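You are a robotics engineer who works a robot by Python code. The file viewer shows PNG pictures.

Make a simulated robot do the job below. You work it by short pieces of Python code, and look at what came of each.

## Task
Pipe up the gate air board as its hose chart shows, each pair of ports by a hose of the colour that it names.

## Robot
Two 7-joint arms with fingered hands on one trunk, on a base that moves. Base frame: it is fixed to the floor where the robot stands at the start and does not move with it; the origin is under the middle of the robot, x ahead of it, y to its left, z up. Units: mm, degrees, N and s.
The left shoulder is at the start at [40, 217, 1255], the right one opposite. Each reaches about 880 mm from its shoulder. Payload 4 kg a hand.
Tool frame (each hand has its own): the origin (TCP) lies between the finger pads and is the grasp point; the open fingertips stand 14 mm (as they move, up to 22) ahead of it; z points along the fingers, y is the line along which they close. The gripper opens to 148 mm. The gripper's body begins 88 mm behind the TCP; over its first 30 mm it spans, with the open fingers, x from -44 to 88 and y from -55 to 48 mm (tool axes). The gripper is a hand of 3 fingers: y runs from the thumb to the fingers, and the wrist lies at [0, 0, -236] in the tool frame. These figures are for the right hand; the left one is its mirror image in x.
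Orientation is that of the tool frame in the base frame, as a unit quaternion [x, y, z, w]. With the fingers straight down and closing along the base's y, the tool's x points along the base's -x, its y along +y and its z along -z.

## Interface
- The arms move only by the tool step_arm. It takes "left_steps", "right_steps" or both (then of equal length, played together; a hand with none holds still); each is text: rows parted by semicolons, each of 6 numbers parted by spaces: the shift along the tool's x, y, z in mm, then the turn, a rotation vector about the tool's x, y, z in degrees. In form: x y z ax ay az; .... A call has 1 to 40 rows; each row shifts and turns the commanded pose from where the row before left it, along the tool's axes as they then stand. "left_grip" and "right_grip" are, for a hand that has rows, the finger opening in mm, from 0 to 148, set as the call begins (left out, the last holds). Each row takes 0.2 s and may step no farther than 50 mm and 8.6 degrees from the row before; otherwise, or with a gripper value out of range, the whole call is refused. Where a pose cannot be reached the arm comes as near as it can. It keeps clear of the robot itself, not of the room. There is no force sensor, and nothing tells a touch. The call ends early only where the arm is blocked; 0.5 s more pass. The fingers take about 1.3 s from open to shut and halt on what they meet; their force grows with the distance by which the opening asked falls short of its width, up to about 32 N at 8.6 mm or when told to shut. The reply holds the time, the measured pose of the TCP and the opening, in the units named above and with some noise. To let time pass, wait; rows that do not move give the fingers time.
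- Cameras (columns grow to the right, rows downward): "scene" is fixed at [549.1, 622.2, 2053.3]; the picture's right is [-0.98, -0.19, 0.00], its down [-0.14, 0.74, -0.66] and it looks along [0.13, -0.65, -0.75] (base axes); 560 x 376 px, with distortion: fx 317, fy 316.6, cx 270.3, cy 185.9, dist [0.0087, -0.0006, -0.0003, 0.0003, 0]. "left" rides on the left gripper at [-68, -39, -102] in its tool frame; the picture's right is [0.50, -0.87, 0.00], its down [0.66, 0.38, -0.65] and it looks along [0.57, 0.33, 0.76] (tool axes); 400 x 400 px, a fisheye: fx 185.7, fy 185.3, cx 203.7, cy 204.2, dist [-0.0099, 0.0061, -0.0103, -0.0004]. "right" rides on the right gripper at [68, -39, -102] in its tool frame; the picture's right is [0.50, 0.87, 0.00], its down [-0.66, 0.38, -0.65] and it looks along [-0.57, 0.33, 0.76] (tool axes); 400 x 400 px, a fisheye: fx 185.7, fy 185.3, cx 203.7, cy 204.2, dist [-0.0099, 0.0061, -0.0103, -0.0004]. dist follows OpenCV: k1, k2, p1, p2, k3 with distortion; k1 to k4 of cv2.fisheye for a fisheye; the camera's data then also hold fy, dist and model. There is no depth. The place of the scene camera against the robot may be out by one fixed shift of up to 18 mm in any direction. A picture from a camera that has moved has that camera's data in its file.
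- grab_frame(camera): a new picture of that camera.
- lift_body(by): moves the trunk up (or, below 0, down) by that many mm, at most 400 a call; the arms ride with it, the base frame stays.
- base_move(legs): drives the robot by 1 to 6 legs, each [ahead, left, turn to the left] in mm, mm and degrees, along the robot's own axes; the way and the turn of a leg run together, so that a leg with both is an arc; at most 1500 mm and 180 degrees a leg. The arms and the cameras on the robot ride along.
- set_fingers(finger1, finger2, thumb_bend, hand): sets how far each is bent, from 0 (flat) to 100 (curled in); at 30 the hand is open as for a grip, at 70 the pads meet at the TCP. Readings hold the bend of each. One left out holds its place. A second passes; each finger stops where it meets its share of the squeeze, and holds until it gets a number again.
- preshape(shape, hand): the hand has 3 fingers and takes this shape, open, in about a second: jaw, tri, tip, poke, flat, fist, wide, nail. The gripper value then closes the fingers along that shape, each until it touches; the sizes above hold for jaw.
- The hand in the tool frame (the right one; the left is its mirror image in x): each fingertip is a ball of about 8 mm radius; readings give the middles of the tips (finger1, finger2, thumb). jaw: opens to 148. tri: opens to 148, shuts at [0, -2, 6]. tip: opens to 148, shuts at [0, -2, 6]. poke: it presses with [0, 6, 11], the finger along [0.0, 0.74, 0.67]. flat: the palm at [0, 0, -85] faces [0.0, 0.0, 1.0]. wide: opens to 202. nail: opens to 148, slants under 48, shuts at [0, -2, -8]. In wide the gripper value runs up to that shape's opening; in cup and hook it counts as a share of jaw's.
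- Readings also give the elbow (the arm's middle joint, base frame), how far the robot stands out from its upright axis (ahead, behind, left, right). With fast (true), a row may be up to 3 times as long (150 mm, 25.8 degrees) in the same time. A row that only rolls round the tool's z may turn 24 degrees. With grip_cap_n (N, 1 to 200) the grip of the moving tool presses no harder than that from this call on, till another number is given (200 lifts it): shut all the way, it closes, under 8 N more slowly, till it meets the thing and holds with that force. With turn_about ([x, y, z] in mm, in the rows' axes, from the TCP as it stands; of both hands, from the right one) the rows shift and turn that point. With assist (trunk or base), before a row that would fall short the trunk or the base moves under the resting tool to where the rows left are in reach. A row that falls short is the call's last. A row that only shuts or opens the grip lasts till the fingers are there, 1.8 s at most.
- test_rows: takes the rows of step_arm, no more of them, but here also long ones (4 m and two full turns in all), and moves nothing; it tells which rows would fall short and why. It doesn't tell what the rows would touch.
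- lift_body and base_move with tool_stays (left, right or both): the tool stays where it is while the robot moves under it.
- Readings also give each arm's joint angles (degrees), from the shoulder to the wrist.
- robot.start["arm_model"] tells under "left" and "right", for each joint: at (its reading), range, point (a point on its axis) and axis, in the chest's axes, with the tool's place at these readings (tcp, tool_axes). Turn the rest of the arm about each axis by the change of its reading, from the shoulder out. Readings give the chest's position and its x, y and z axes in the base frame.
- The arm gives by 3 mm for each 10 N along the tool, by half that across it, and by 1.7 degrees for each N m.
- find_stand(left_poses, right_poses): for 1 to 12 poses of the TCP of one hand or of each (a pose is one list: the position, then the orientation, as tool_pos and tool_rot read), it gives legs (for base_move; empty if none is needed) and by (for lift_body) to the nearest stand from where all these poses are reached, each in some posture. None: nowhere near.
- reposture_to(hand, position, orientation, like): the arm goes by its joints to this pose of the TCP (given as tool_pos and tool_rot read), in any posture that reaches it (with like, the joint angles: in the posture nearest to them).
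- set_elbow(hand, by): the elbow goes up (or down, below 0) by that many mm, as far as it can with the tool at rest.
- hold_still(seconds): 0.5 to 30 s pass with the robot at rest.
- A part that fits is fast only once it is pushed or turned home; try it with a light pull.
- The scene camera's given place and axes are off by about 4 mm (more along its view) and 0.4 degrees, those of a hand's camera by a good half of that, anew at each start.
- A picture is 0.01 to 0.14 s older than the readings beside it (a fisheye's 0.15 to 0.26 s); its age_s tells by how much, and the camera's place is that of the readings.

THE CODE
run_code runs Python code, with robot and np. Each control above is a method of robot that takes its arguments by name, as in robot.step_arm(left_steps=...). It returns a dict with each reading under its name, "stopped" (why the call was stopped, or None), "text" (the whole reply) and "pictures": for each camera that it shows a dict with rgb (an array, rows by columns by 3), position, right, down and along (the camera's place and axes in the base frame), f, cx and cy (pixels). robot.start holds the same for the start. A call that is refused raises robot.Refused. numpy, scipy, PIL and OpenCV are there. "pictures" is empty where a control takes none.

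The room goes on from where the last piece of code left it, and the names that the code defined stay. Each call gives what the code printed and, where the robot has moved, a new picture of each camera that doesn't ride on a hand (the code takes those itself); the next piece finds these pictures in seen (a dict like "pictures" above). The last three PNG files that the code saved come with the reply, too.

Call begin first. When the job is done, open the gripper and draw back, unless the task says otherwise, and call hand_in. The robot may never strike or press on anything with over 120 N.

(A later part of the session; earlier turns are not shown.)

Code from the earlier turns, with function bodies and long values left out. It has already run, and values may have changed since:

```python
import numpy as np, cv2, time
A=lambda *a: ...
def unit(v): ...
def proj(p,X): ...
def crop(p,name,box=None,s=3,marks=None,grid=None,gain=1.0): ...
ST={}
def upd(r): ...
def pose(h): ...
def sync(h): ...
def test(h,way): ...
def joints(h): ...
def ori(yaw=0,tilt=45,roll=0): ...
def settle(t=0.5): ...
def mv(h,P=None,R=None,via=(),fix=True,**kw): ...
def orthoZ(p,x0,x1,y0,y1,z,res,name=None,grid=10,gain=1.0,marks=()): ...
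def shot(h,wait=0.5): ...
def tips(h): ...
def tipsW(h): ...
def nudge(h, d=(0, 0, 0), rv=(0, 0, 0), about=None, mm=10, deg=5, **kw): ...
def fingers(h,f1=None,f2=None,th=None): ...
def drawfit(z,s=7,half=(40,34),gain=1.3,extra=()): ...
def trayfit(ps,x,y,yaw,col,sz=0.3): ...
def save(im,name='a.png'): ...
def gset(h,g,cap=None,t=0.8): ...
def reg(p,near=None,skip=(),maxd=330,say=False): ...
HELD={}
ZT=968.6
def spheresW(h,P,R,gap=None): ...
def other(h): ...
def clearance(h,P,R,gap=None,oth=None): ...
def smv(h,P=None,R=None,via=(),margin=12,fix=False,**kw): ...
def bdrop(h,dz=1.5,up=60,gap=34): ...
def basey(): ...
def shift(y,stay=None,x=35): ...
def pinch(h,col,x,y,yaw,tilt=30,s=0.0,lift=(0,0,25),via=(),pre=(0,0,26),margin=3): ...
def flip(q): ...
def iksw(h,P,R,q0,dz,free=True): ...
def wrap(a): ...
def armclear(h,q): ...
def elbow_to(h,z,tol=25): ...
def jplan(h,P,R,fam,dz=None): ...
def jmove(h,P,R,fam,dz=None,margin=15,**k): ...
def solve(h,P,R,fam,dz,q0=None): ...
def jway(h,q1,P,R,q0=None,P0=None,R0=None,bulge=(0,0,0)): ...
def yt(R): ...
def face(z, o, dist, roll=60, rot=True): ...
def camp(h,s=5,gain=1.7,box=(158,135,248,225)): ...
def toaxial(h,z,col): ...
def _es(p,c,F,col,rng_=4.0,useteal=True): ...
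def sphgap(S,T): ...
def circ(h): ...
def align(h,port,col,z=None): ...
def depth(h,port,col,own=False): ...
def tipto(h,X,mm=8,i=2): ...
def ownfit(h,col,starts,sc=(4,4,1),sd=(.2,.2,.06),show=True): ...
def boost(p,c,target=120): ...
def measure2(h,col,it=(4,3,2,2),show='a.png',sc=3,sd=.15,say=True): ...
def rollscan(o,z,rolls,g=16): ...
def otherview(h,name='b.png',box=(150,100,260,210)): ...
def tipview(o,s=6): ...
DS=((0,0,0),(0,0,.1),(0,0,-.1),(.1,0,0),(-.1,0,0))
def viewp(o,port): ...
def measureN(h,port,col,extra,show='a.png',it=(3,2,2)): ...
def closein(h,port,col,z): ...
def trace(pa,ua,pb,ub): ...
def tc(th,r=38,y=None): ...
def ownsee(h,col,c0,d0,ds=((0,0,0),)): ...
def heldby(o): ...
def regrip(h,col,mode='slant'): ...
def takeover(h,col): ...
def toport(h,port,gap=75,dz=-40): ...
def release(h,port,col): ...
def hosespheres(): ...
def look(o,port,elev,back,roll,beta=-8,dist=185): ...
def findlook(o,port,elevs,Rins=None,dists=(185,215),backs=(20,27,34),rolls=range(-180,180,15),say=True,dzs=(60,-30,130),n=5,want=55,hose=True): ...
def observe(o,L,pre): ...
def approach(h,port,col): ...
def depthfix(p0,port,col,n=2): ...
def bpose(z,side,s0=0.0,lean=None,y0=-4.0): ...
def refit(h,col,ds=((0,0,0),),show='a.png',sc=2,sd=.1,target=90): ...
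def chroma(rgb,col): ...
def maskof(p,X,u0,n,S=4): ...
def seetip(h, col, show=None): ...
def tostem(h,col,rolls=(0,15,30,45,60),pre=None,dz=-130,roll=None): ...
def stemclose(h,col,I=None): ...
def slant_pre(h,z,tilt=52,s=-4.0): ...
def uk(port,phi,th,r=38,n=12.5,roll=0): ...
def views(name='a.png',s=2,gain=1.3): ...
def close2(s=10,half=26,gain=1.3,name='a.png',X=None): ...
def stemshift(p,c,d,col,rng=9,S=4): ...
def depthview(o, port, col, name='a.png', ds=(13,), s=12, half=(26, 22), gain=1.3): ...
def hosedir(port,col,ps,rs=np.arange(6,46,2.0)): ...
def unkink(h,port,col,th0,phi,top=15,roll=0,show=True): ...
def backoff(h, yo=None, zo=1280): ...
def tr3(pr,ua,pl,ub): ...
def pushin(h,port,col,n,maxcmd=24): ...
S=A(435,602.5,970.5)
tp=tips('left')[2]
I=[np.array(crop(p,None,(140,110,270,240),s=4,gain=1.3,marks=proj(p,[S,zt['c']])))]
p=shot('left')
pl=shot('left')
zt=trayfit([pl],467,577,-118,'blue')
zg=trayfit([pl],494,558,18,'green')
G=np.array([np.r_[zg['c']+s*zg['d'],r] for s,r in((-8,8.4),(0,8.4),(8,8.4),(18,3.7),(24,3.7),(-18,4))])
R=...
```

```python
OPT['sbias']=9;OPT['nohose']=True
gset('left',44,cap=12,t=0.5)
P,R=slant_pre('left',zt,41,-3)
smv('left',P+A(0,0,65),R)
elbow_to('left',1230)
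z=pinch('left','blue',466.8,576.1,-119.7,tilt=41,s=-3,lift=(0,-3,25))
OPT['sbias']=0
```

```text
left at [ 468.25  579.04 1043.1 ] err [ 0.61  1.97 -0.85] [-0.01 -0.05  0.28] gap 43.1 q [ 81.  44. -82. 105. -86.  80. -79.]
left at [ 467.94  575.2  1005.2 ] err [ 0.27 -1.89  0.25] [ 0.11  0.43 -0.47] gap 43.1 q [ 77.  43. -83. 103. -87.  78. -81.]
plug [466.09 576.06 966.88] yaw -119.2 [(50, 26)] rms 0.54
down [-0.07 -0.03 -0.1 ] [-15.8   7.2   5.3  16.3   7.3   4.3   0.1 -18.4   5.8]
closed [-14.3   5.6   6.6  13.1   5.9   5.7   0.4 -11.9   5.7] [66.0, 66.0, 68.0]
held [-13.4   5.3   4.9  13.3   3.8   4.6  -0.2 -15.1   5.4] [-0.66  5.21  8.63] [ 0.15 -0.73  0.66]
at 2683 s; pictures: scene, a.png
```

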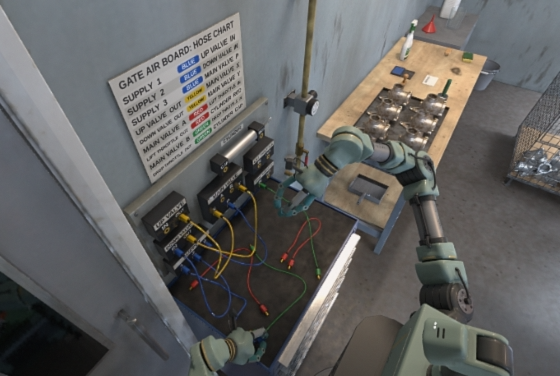

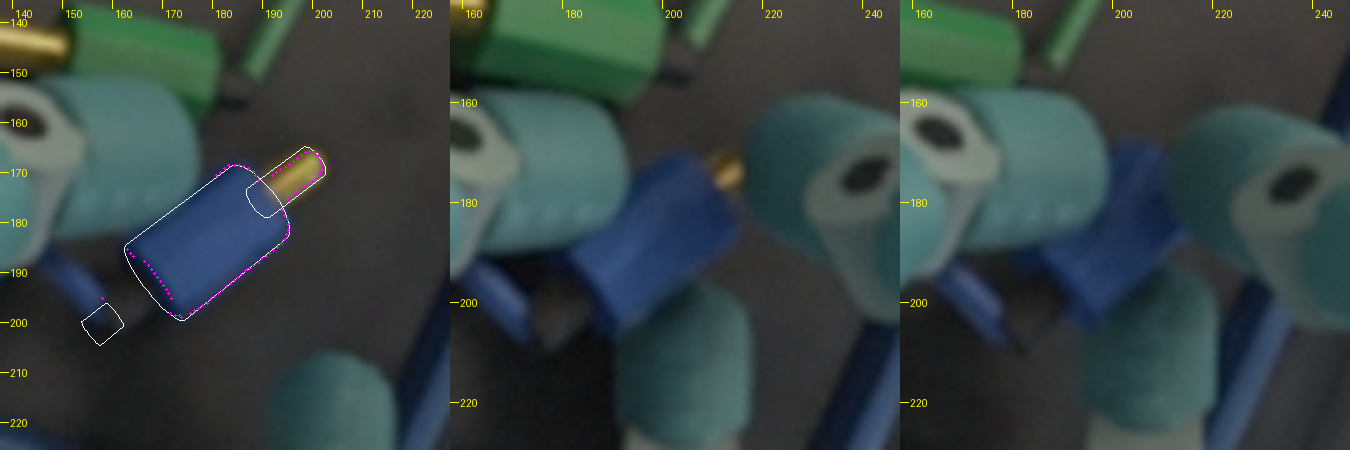

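```python
smv('left',A(475,560,1060),ori(-105,41),mm=15)
smv('left',A(495,540,1130),ori(-96,41),mm=20)
elbow_to('left',1230)
P,R=pose('right');gset('right',19,t=0.5);smv('right',A(480,330,1260),R)
pr,pl=views('b.png')
P,R=pose('left');print(P,tips('left').ravel())
c,d,z=ownsee('left','blue',P+R.apply([0.5,3.5,10]),R.apply(unit([0.12,-.75,.65])),DS)
save(drawfit(z));print(d)
```

```text
left at [ 475.2   557.86 1057.3 ] err [ 0.2  -2.14 -2.7 ] [-0.02  0.13 -0.01] gap 9.0 q [ 82.  43. -80. 107. -88.  78. -69.]
left at [ 493.12  543.8  1134.1 ] err [-1.88  3.8   4.1 ] [ 0.31  0.16 -0.18] gap 9.0
left at [ 493.12  543.8  1134.1 ] err [-1.88  3.8   4.1 ] [ 0.31  0.16 -0.18] gap 9.0 q [ 89.  41. -77. 107. -88.  78. -54.]
right at [ 476.61  331.34 1262.  ] err [-3.39  1.34  2.  ] [-0.14 -0.02 -0.03] gap 19.5 q [113.  66. -83. 123. -88.  71. -63.]
[ 493.33  542.8  1134.  ] [-13.4   5.3   4.9  13.3   3.8   4.6  -0.2 -15.1   5.4]
own view: plug at [ 1.71  4.08 11.01] [ 0.02 -0.74  0.68] moved [ 0.16  0.27 -0.18] size says -1.8 farther [(19, 3)] rms 0.37
[-0.13 -0.99 -0.04]
at 2691 s; pictures: scene, b.png, a.png
```

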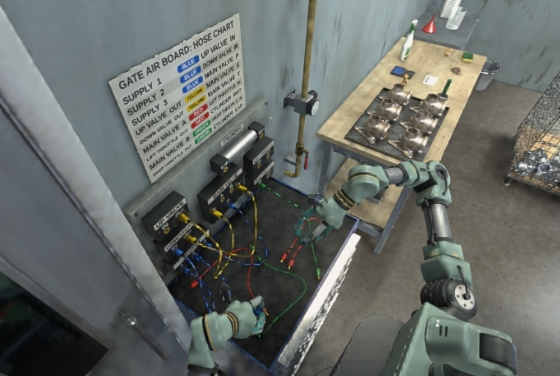

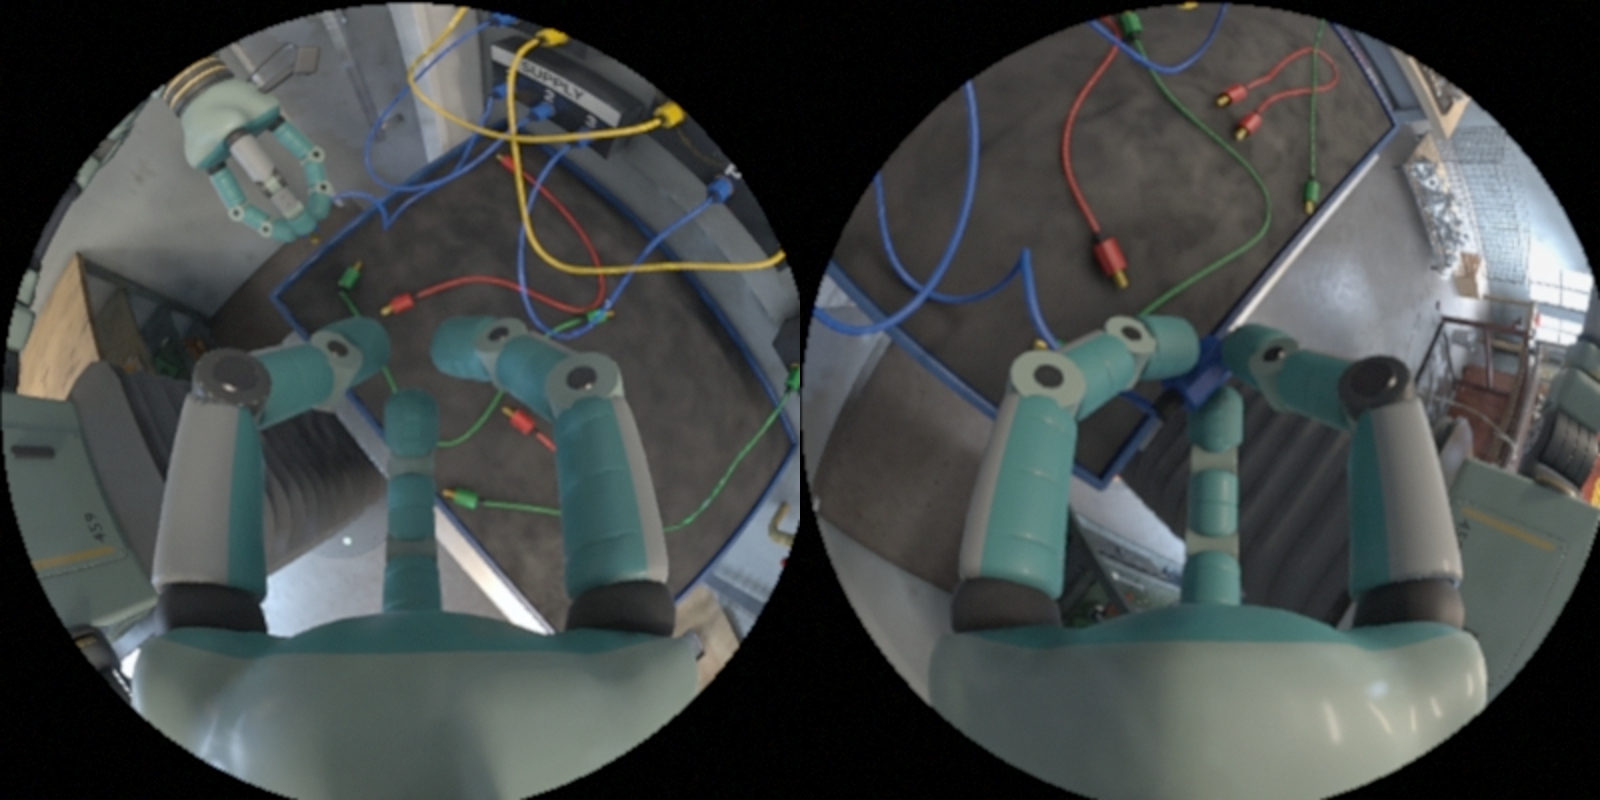

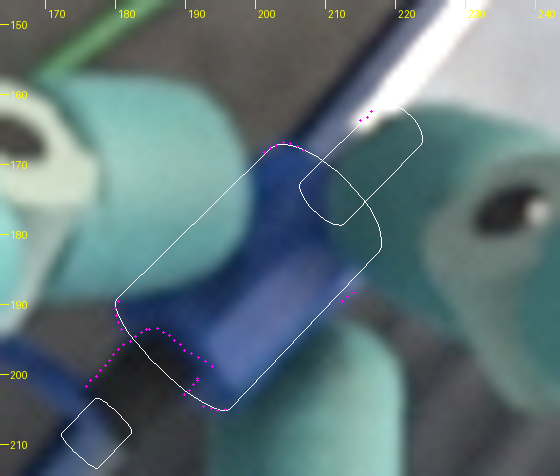

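```python
smv('left',A(495,545,1135),ori(-86,42),mm=20)
HELD['c']=A(1.5,4.0,10.8);HELD['d']=unit([0.06,-.74,.67])
tostem('left','blue',pre=None)
```

```text
left at [ 495.28  544.84 1135.6 ] err [ 0.28 -0.16  0.6 ] [-0.27 -0.36 -0.08] gap 9.0 q [  81.   42.  -67.  114. -101.   80.  -39.]
in hand [1.31 3.66 9.73] [ 0.04 -0.73  0.68] [(27, 0)] world d [ 0.02 -1.   -0.01]
rolls {0: -7.8, 15: -6.2, 30: -3.2, 45: 0.4, 60: 1.6} -> -60
q [113.  65. -83. 123. -88.  71. -63.] -> [  54.   53.  -63.  107.  -36.   50. -159.] box [ 477.  341. 1135.] [ 482.  431. 1250.] hand clr {} arm clr {}
right at [ 485.38  427.01 1132.4 ] err [ 3.31 -3.68 -2.52] [-0.14 -0.13 -0.44] gap 19.5
right at [ 485.38  427.01 1132.4 ] err [ 3.31 -3.68 -2.52] [-0.14 -0.13 -0.44] gap 19.5 q [  54.   54.  -62.  107.  -37.   50. -159.]
elbow [ 275.71    3.22 1127.6 ]
right at [ 496.67  473.36 1124.9 ] err [ 0.51  2.68 -0.31] [-0.18 -0.1   0.11] gap 19.5 q [  55.   47.  -65.  105.  -39.   46. -156.]
tip in other [-1.42 -0.02 42.78] shifts [0. 0.] [-1.5  0.5] scores 0.08 0.34 off [-1.25  0.01]
tip in other [-0.26  0.07 22.86] shifts [-0.  0.] [-0.75 -0.25] scores 0.09 0.35 off [-0.73 -0.3 ]
tip in other [0.6  0.7  7.56] shifts [-0.  0.] [-2.25  1.25] scores 0.09 0.36 off [-1.78  0.3 ]
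tip in other [0.05 0.15 0.52] shifts [-0.  0.] [-2.25  1.75] scores 0.09 0.36 off [-1.68  0.6 ]
stem grip [ 7.6  5.6  6.2 -7.1  4.1  5.2  0.2 -9.4  5.5] radius 9.1 e [1.14 0.3  0.31]
at 2706 s; pictures: scene, a.png
```

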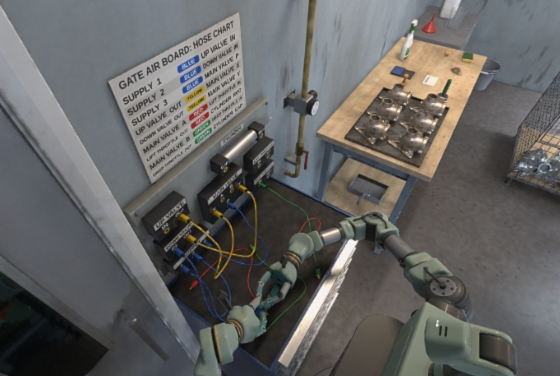

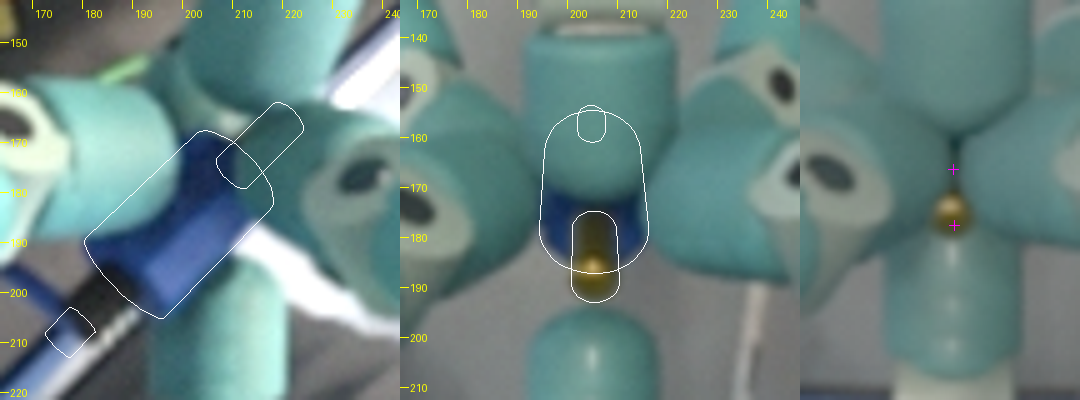

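```python
z=regrip('left','blue','slant')
p=shot('left');crop(p,'b.png',(90,100,310,320),s=3,gain=1.3)
```

```text
own view: plug at [0.87 2.59 8.52] [ 0.01 -0.76  0.65] moved [-0.34  0.03  0.18] size says -0.4 farther [(51, 0)] rms 0.38
left at [ 494.35  552.82 1134.5 ] err [-0.6   1.15  0.33] [ 0.26 -0.05  0.39] gap 23.3 q [ 56.  44. -44. 115. -94.  70. -50.]
left at [ 493.79  556.39 1126.4 ] err [-0.98  0.38  0.49] [-0.04 -0.03  0.23] gap 34.6 q [ 33.  38. -29. 108. -72.  61. -77.]
own view: plug at [-0.65 -1.11 15.38] [ 0.12 -0.04  0.99] moved [ 0.56 -0.86  2.03] size says 1.0 farther [(21, 0)] rms 0.58
own view: plug at [1.38 1.62 7.8 ] [0.01 0.07 1.  ] moved [-0.26  0.73 -1.87] size says 1.4 farther [(35, 0)] rms 0.46
own view: plug at [ 0.52 -0.43  9.48] [0.01 0.07 1.  ] moved [-0.14 -0.06  0.47] size says -0.1 farther [(25, 0)] rms 0.54
at 2718 s; pictures: scene, a.png, b.png
```

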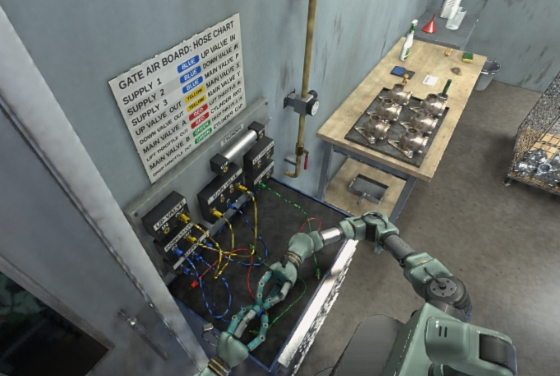

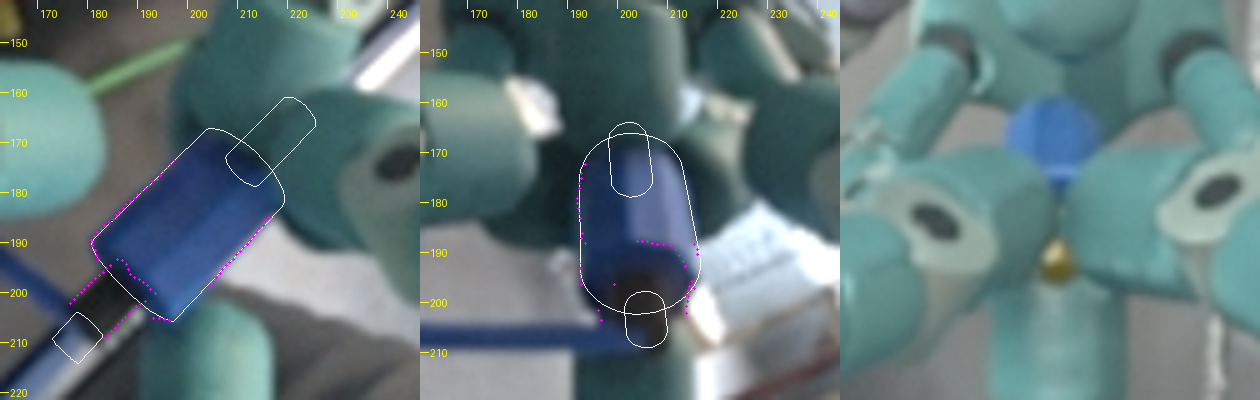

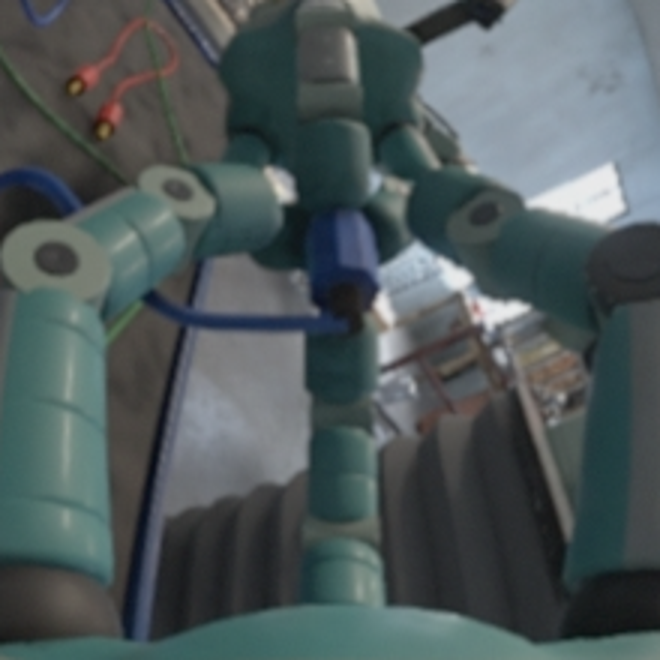

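```python
save(takeover('left','blue'))
P,R=pose('right');smv('right',P+A(-10,-80,150),R)
nudge('left',(5,10,140),mm=20)
toport('left','UI',dz=0)
Ls=findlook('right','UI',(50,60,70))
p=shot('left');crop(p,'b.png',s=2,gain=1.3)
```

```text
closed [-10.1   6.    5.4  13.3   7.5   6.2   0.3 -11.7   5.2] radius 13.0 [1.96 1.18]
right at [ 487.45  391.87 1273.9 ] err [-0.63  1.28 -0.6 ] [ 0.01  0.16 -0.05] gap 30.9 q [  70.   59.  -60.  108.  -34.   55. -144.]
q [ 70.  52. -63. 108. -33.  46. -83.] -> [  89.   22.  -74.  115.   45. -117.  -65.] box [ 512.  558. 1270.] [ 674.  561. 1325.] hand clr {} arm clr {}
left at [ 673.32  554.66 1325.3 ] err [-0.46 -3.66  0.1 ] [ 0.02 -0.07 -0.05] gap 10.4 q [ 105.   23.  -93.  116.   52. -112.  -50.]
elbow [ 408.26  831.6  1348.  ]
(50, 20, 60, -8, 185) clr 34 hose 33 dz 130 [ 110.   15.  -72.   46. -109.  105. -117.] m 38 [ 699.  444. 1330.] [ 61.  36. -60.]
(50, 20, 45, 3, 215) clr 35 hose 48 dz 60 [  96.   14.  -37.   62. -140.  116.  -99.] m 24 [ 685.  458. 1355.] [ 60.  47. -46.]
(50, 20, 60, 3, 215) clr 36 hose 47 dz 60 [  95.   11.  -30.   55. -148.  121. -123.] m 16 [ 701.  447. 1353.] [ 61.  47. -60.]
(60, 20, 60, 3, 215) clr 40 hose 56 dz 130 [ 109.   12.  -57.   49. -128.  112. -110.] m 35 [ 692.  459. 1372.] [ 55.  39. -60.]
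(60, 20, 75, 3, 215) clr 38 hose 57 dz 130 [ 108.    7.  -45.   38. -143.  120. -137.] m 21 [ 708.  450. 1373.] [ 56.  38. -74.]
at 2739 s; pictures: scene, a.png, b.png
```

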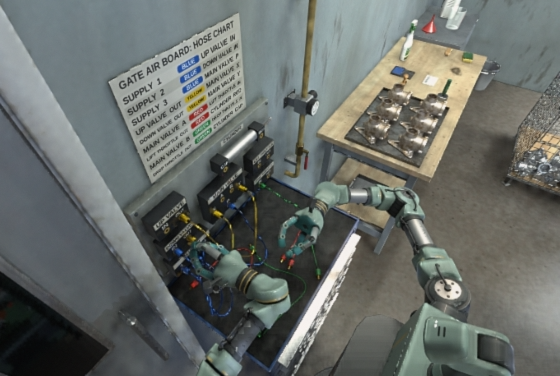

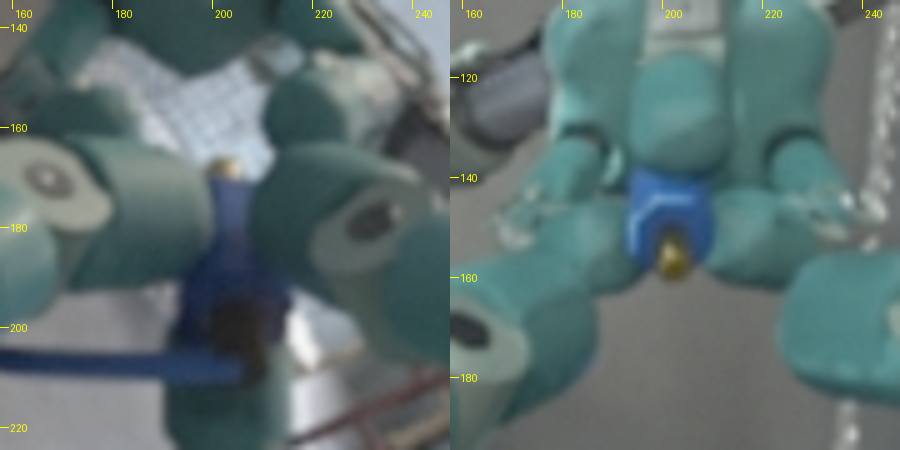

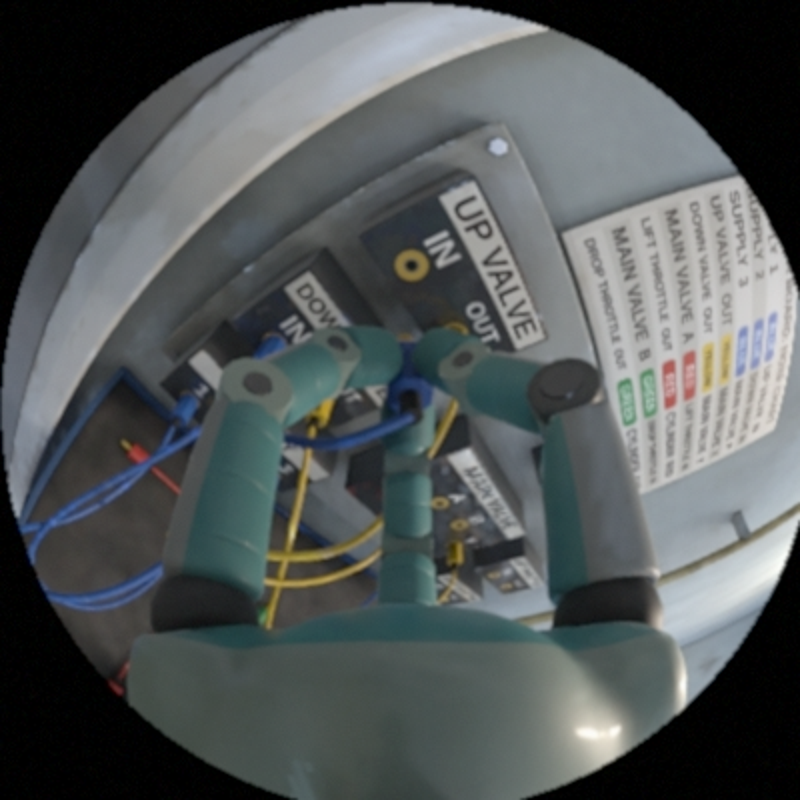

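```python
gset('right',19,t=0.5)
observe('right',Ls[3],A(600,410,1385))
z=approach('left','UI','blue')
n=closein('left','UI','blue',z)
```

```text
q [  71.   59.  -60.  108.  -34.   55. -143.] -> [ 111.   29.  -61.   78. -116.  112.  -93.] box [ 500.  392. 1285.] [ 600.  410. 1385.] hand clr {} arm clr {}
right at [ 601.36  408.26 1385.3 ] err [ 1.36 -1.74  0.3 ] [ 0.3  -0.16 -0.09] gap 19.2 q [128.  33. -93.  79. -84.  88. -89.]
elbow [ 329.33  106.77 1452.6 ]
right at [ 687.94  459.27 1370.  ] err [-3.82 -0.2  -1.54] [-0.36  0.08 -0.04] gap 19.2 q [ 122.   17.  -95.   52.  -84.   90. -102.]
left at [ 715.57  563.5  1325.  ] err [-0.2   4.59 -0.2 ] [ 0.11  0.07 -0.05] gap 10.2 q [  99.   23.  -86.  107.   44. -103.  -63.]
tip-port [-32.68   1.43  -2.93] d [ 1.    0.06 -0.06] [(21, 8), (18, 22)] rms 0.47 ring 72 72 held tip [ 1.61  1.77 33.49] [-0.05  0.02  1.  ] px [202.11 169.36]
tip-port [-33.1   -1.17   0.03] d [1.   0.01 0.01] [(23, 6), (20, 23)] rms 0.55 ring 72 72 held tip [ 1.69  1.21 33.03] [-0.04  0.01  1.  ] px [202.74 169.42]
near [-9.78  1.    0.86] own [-9.36  0.81  0.78] ringn 43 65 [(17, 19)] miss [0.1, 0.0] tcp [-42.47   5.39   2.7 ]
near [-9.26 -0.39  0.49] own [-8.97 -0.4   0.54] ringn 42 64 [(16, 20)] miss [0.2, 0.1] tcp [-42.68   3.03   1.2 ]
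near [-9.25 -0.51  0.49] own [-8.93 -0.53  0.54] ringn 43 65 [(16, 19)] miss [0.2, 0.2] tcp [-42.64   2.94   1.1 ]
near [-2.19  0.22 -0.62] own [-1.97  0.15 -0.63] ringn 28 54 [(13, 6)] miss [0.1, 0.1] tcp [-34.66   3.54  -0.5 ]
near [-1.56 -0.69  0.27] own [-1.13 -0.83  0.25] ringn 29 55 [(14, 4)] miss [0.1, 0.1] tcp [-34.1    3.23   0.2 ]
near [-2.68  0.05  0.61] own [-2.89  0.08  0.59] ringn 29 54 [(10, 6)] miss [0.1, 0.1] tcp [-36.32   3.61   1.2 ]
near [-2.29 -0.7  -0.41] own [-2.51 -0.59 -0.36] ringn 31 56 [(13, 6)] miss [0.0, 0.0] tcp [-36.11   3.37  -0.2 ]
near [-2.87 -0.82  0.22] own [-3.05 -0.61  0.36] ringn 31 54 [(13, 6)] miss [0.1, 0.1] tcp [-36.57   3.18   0.4 ]
near [-3.05  0.21 -0.41] own [-3.19  0.31 -0.35] ringn 29 55 [(9, 7)] miss [0.0, 0.0] tcp [-36.75   4.4    0.8 ]
at 2761 s; pictures: scene, c.png, a.png
```

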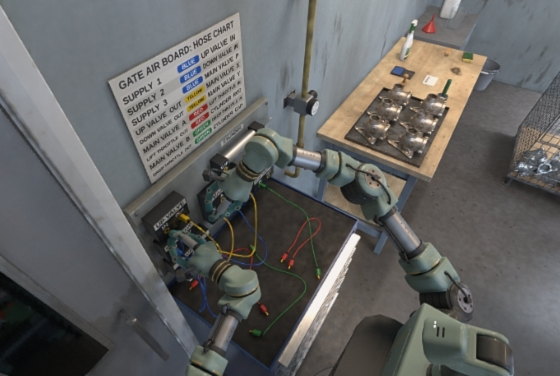

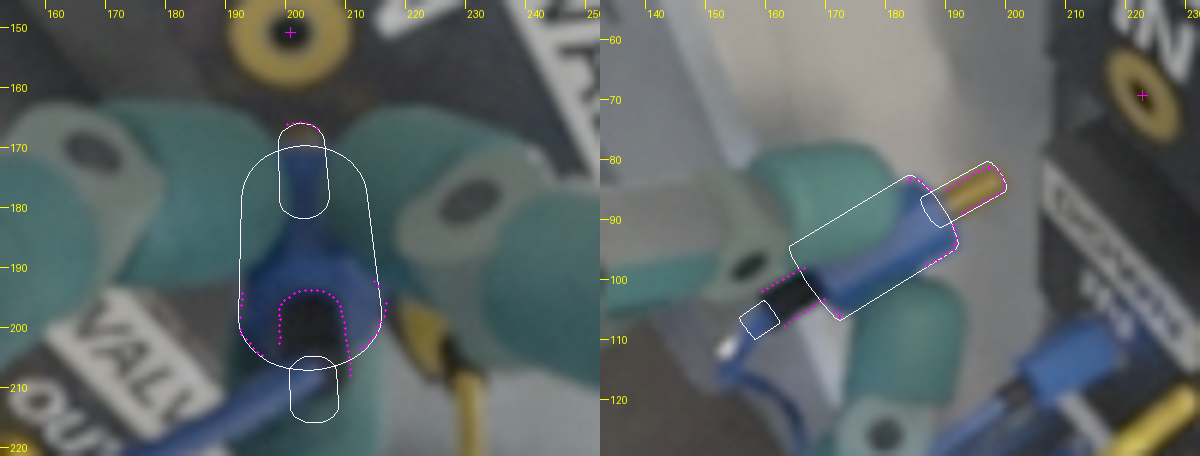

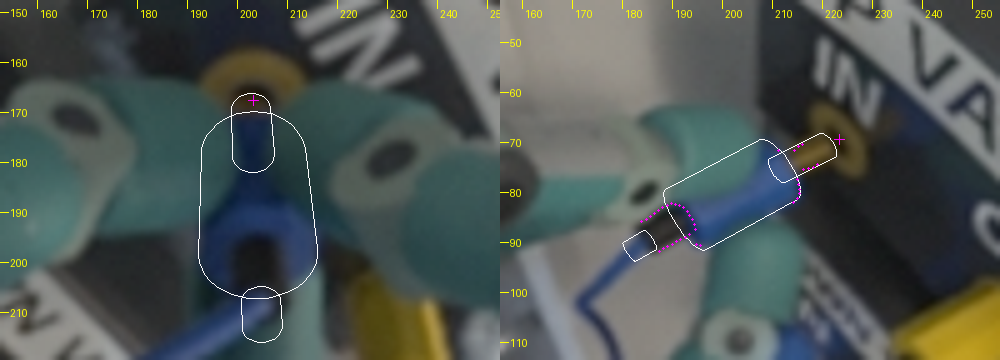

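```python
ok=pushin('left','UI','blue',n)
if ok:
    release('left','UI','blue')
    d1,i1=depthview('right','UI','blue',None);d2,i2=depthview('right','UO','yellow',None)
    save(np.hstack([i1,i2]),'b.png')
    fingers('left',54,54,50)
    pr,pl=views('c.png')
    b=hosedir('UI','blue',[reg(pr),reg(pl)],rs=np.arange(4,32,2.0))
```

```text
cmd 3.6 seen [3.   0.22 0.25] own 3.2
  cmd 6.6 seen [ 4.65 -0.16  0.49] own 5.2
  cmd 9.6 seen [7.66 0.18 0.12] own 7.7
  cmd 12.6 seen [ 8.   -0.62  1.32] own 9.3
  cmd 15.6 seen [8.54 0.74 0.47] own 11.0
  cmd 17.6 seen [12.3   0.51  1.98] own 14.8
  cmd 19.6 seen [12.55  0.56  2.03] own 15.2
  cmd 10.7 seen [13.72  0.53  0.15] own 14.5
  cmd 21.3 seen [13.84  0.48  1.16] own 15.1
HELD THE PULL
seated UI depth/lateral [14.01  0.2  -0.06] [1.   0.02 0.  ] [(43, 4), (55, 0)] rms 0.42 single view 13.7
UI depth [13.95 -0.16 -0.09] n 59 regs 1
UO depth [14.36 -0.33 -1.6 ] n 64 regs 1
left bend [54.0, 54.0, 50.0] tips [[-32.3, 19.4, 6.4], [33.3, 18.6, 5.9], [0.1, -45.7, 5.8]]
hose leaves UI at -68 deg, side 24 score 0.94
at 2788 s; pictures: scene, a.png, b.png, c.png
```

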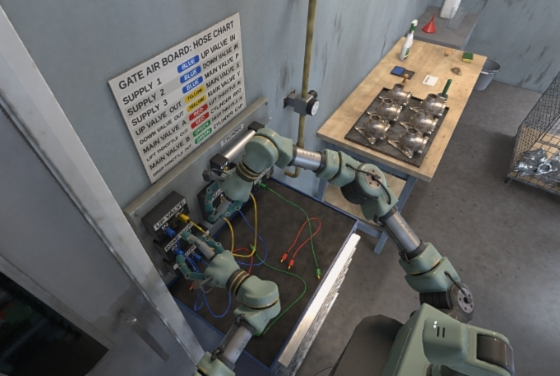

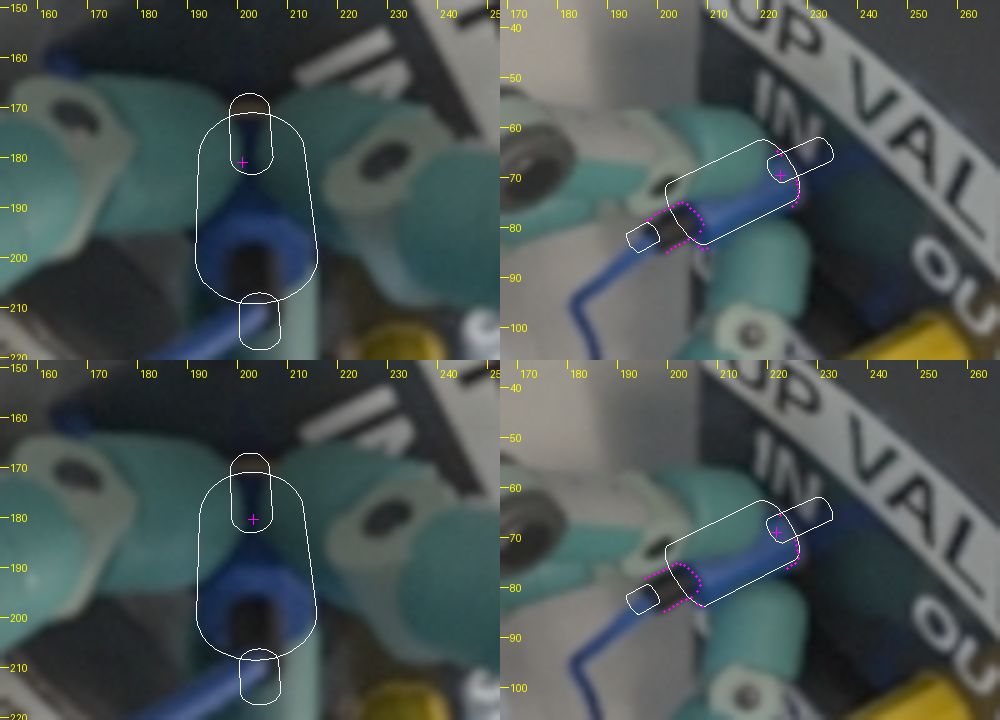

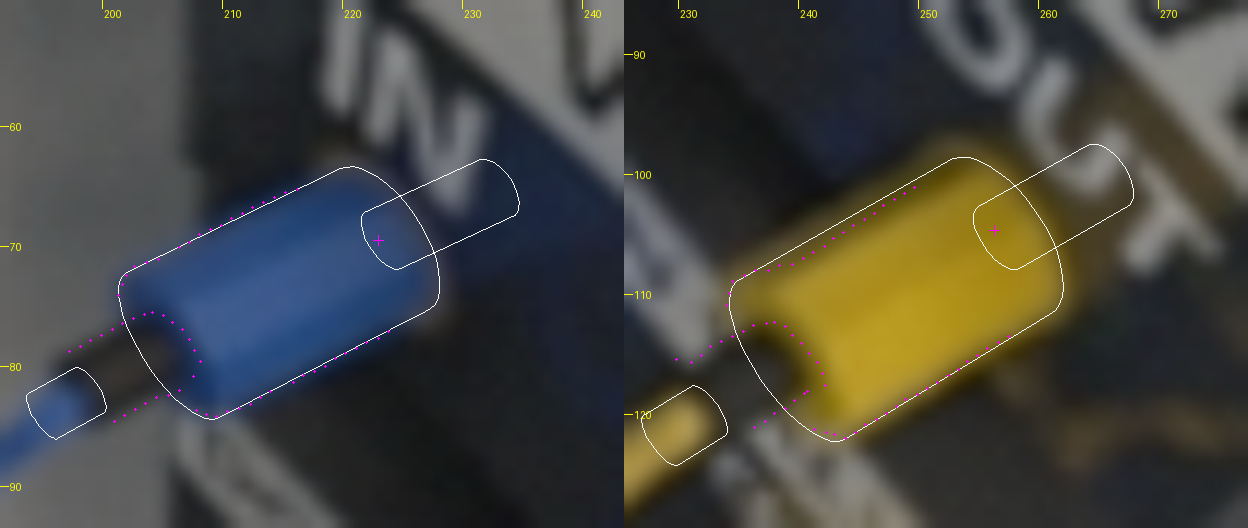

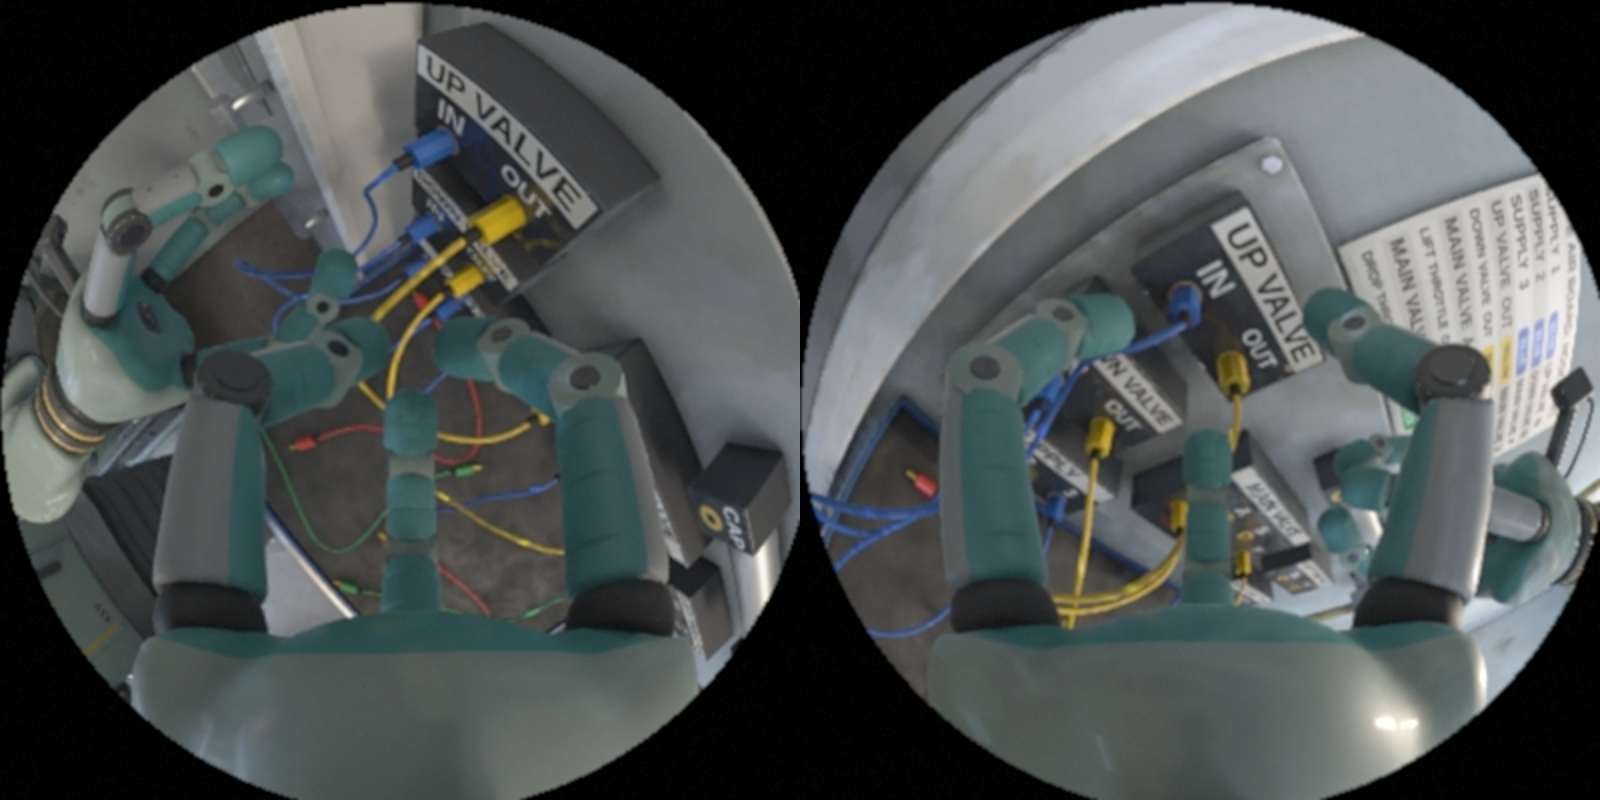

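```python
unkink('left','UI','blue',-68,20,roll=0)
d1,i1=depthview('right','UI','blue',None)
```

```text
left bend [60.0, 60.0, 37.0] tips [[-22.4, 12.8, 6.1], [22.7, 13.6, 5.3], [0.1, -73.1, 5.7]]
{'door': 18}
left at [ 741.22  574.22 1292.5 ] err [0.22 1.17 0.95] [-0.02  0.16 -0.05] gap 75.5 q [ 95.  24. -88. 103.  37. -96. -64.]
left bend [69.0, 70.0, 37.0] tips [[-7.6, 4.0, 5.7], [7.5, 4.4, 6.6], [0.1, -73.1, 5.7]]
left at [ 703.88  557.26 1327.5 ] err [ 0.91 -1.7   0.32] [-0.02  0.16 -0.05] gap 63.6
left at [ 715.3   558.81 1298.4 ] err [-0.91 -3.23 -1.35] [-0.02  0.16 -0.05] gap 63.7
left bend [58.0, 57.0, 37.0] tips [[-26.7, 14.9, 6.0], [27.2, 14.5, 7.0], [0.1, -73.1, 5.7]]
UI depth [14.05 -0.48 -0.22] n 59 regs 1
at 2806 s; pictures: scene, b.png, a.png
```

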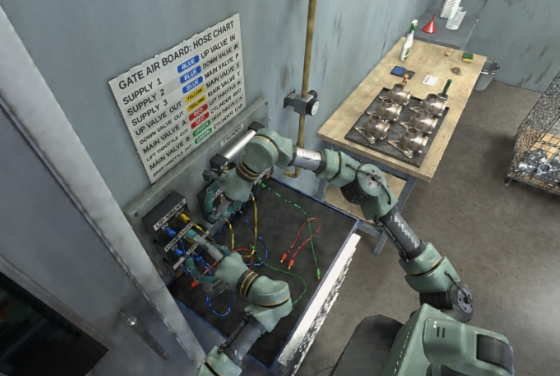

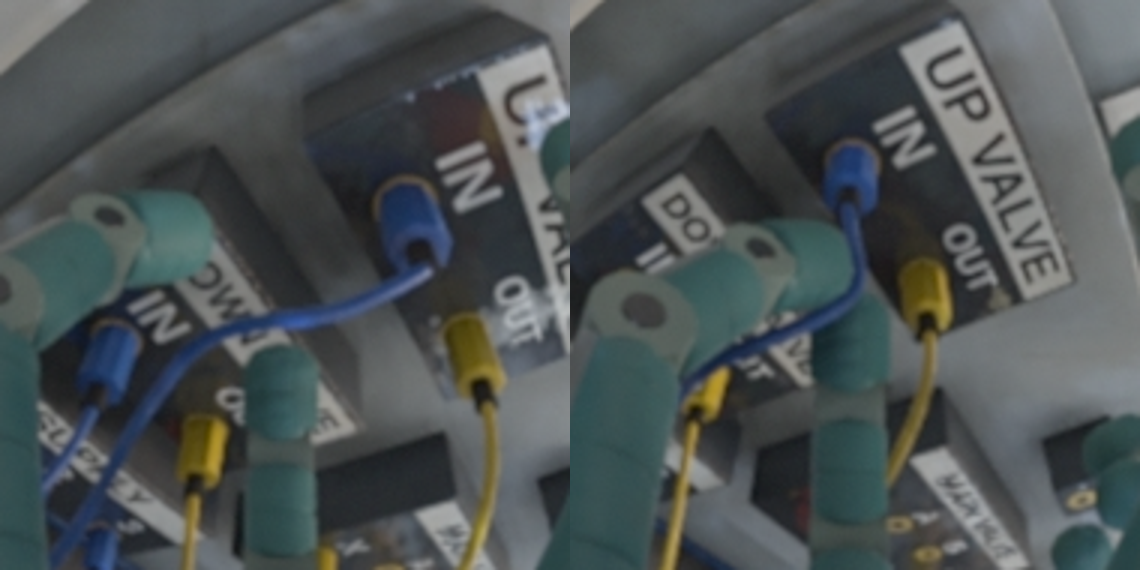

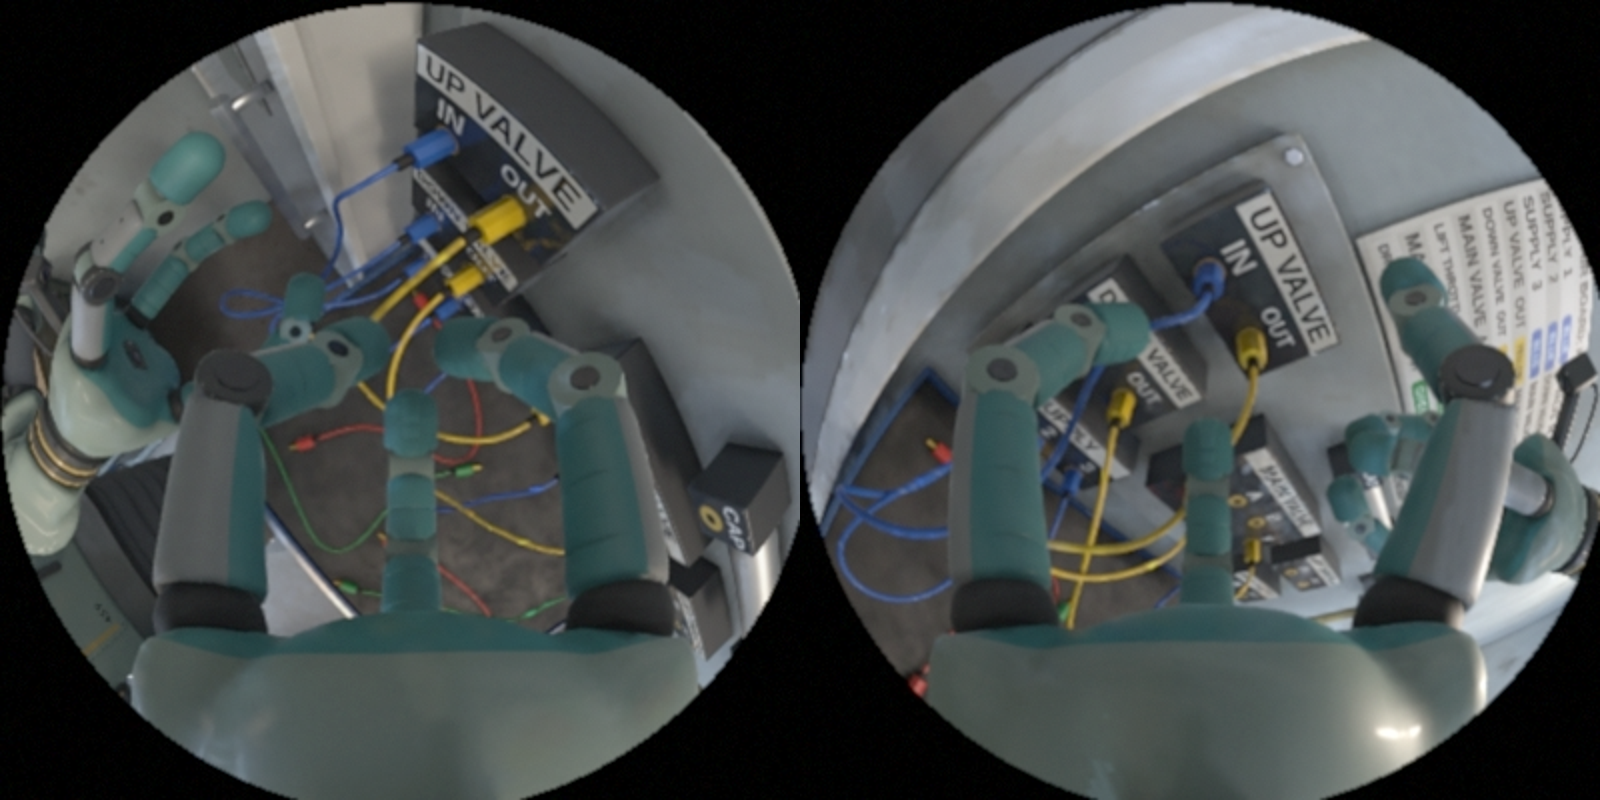

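```python
src='''
def backoff(h,zo=1280):
    o=other(h);sg=1 if o=='left' else -1;P,R=pose(o)
    smv(o,A(520,basey()+sg*170,max(zo,P[2]+10)),R,via=[(P+A(-40,sg*25,20),R)])
    nudge(h,(-45,0,25),mm=15);gset(h,40,t=0.5);P=pose(h)[0]
    jmove(h,A(490,basey()-sg*150,min(1300,max(1250,P[2]))),ori(sg*65,35),1,30)
    elbow_to(h,1350,tol=60)
'''
open('lib14.py','a').write(src);exec(src)
backoff('left')
shift(380)
gset('right',100,t=0.5)
jmove('right',A(460,260,1120),ori(100,25),1,0)
pr=shot('right');orthoZ(pr,390,600,140,340,ZT,0.25,'a.png',grid=20,gain=1.3)
crop(pr,'b.png',s=2,gain=1.3)
```

```text
right at [ 519.7  326.6 1382.3] err [-0.3  -0.81  1.5 ] [ 0.04  0.06 -0.22] gap 19.2 q [134.  49. -93.  96. -84.  92. -88.]
q [  99.   23.  -78.  125.   64. -131.  -50.] -> [  92.   42.  -41.  108. -120.  126.  -37.] box [ 490.  565. 1300.] [ 617.  647. 1352.] hand clr {} arm clr {}
left at [ 488.08  644.74 1299.2 ] err [-1.92 -2.67 -0.8 ] [-0.18 -0.28  0.4 ] gap 39.7 q [ 152.   45. -130.  109.  -55.   63.  -38.]
elbow [ 221.61  957.33 1485.9 ]
base [ 33.44 378.93   0.  ] -22.7
q [134.  49. -93.  96. -84.  92. -88.] -> [  88.   45.  -72.  114. -103.  101.  -61.] box [ 460.  217. 1120.] [ 509.  260. 1329.] hand clr {} arm clr {}
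right at [ 458.26  260.94 1120.7 ] err [-1.74  0.94  0.7 ] [ 0.03 -0.02 -0.36] gap 98.0 q [ 111.   47. -102.  115.  -84.   78.  -58.]
elbow [ 334.39  -81.7  1344.2 ]
at 2829 s; pictures: scene, a.png, b.png
```

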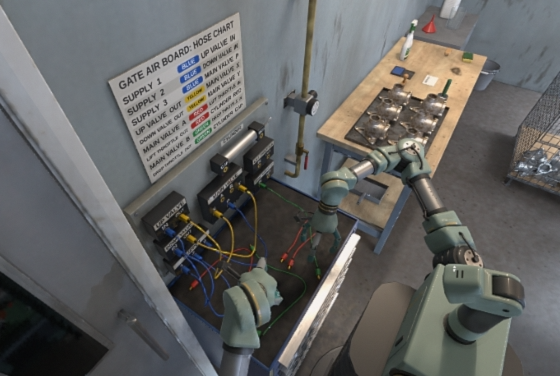

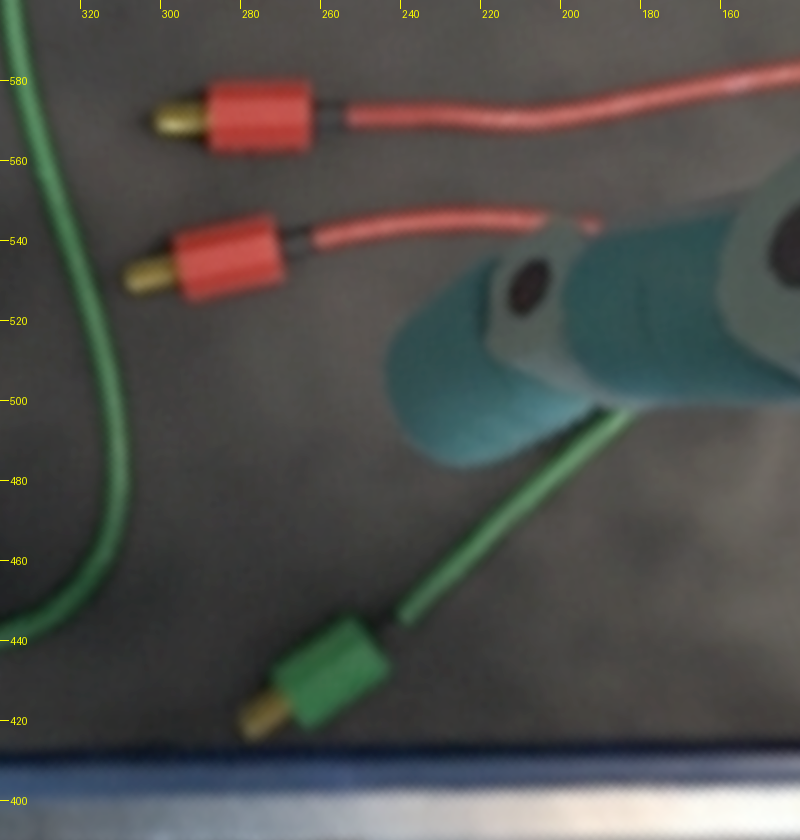

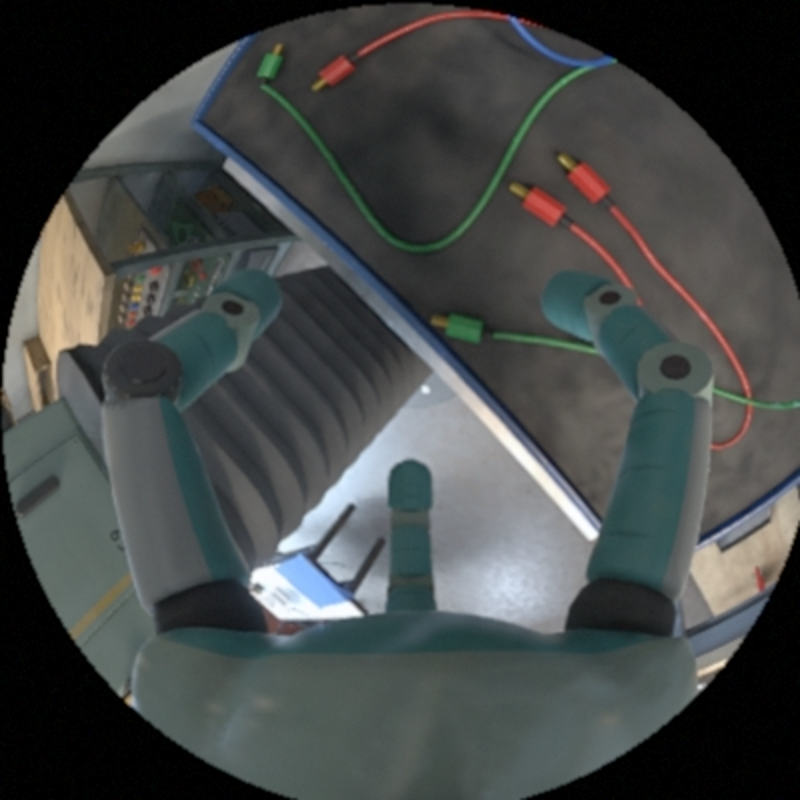

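```python
OPT['nohose']=False
zt=trayfit([pr],432,257,124,'green')
src='''
def poke(h,S,E,yaw,tilt=10,via=()):
    upd(robot.preshape(shape='poke',hand=h));sync(h)
    R=ori(yaw,tilt);S=A(S);tp=tips(h)[2]
    t=test(h,[(S+A(0,0,45)-R.apply(tp),R)]).split('\\n')[0]
    if 'every row' not in t: raise Exception(t)
    mv(h,S+A(0,0,45)-R.apply(tp),R,fix=False)
    tipto(h,S+A(0,0,20));settle();tipto(h,S+A(0,0,20));settle()
    cp=lambda:np.array(crop(shot(h),None,(140,110,270,240),s=4,gain=1.3));I=[cp()]
    tipto(h,S+A(0,0,8),mm=5);settle();tipto(h,S,mm=3);settle();print(tipsW(h)[2]);I.append(cp())
    for X in list(via)+[E]: tipto(h,A(X),mm=3);settle()
    print(tipsW(h)[2]);I.append(cp());save(np.hstack(I),'b.png')
    nudge(h,-4*unit(A(E)-S),mm=3);nudge(h,(0,0,80),mm=15)
    upd(robot.preshape(shape='jaw',hand=h));sync(h);gset(h,100,t=0.5)
'''
open('lib14.py','a').write(src);exec(src)
S=zt['c']+18.3*A(-0.83,-0.56,0)-1.0*zt['d'];S[2]=971.5;print(S)
S[0]=max(S[0],417.5)
poke('right',S,S+A(27,23,-1),90)
pr=shot('right');orthoZ(pr,390,600,160,360,ZT,0.25,'a.png',grid=20,gain=1.3)
```

```text
plug [432.66 257.29 968.63] yaw 125.5 [(39, 16)] rms 0.26
[418.05 246.22 971.5 ]
right at [ 416.55  250.6  1020.1 ] err [-1.51  0.62 -2.14] [ 0.22 -0.16  0.46] gap 0.2 q [ 107.   41. -112.  129. -107.   75.  -26.]
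[420.24 245.91 972.53]
[444.54 268.35 969.73]
at 2849 s; pictures: scene, b.png, a.png
```

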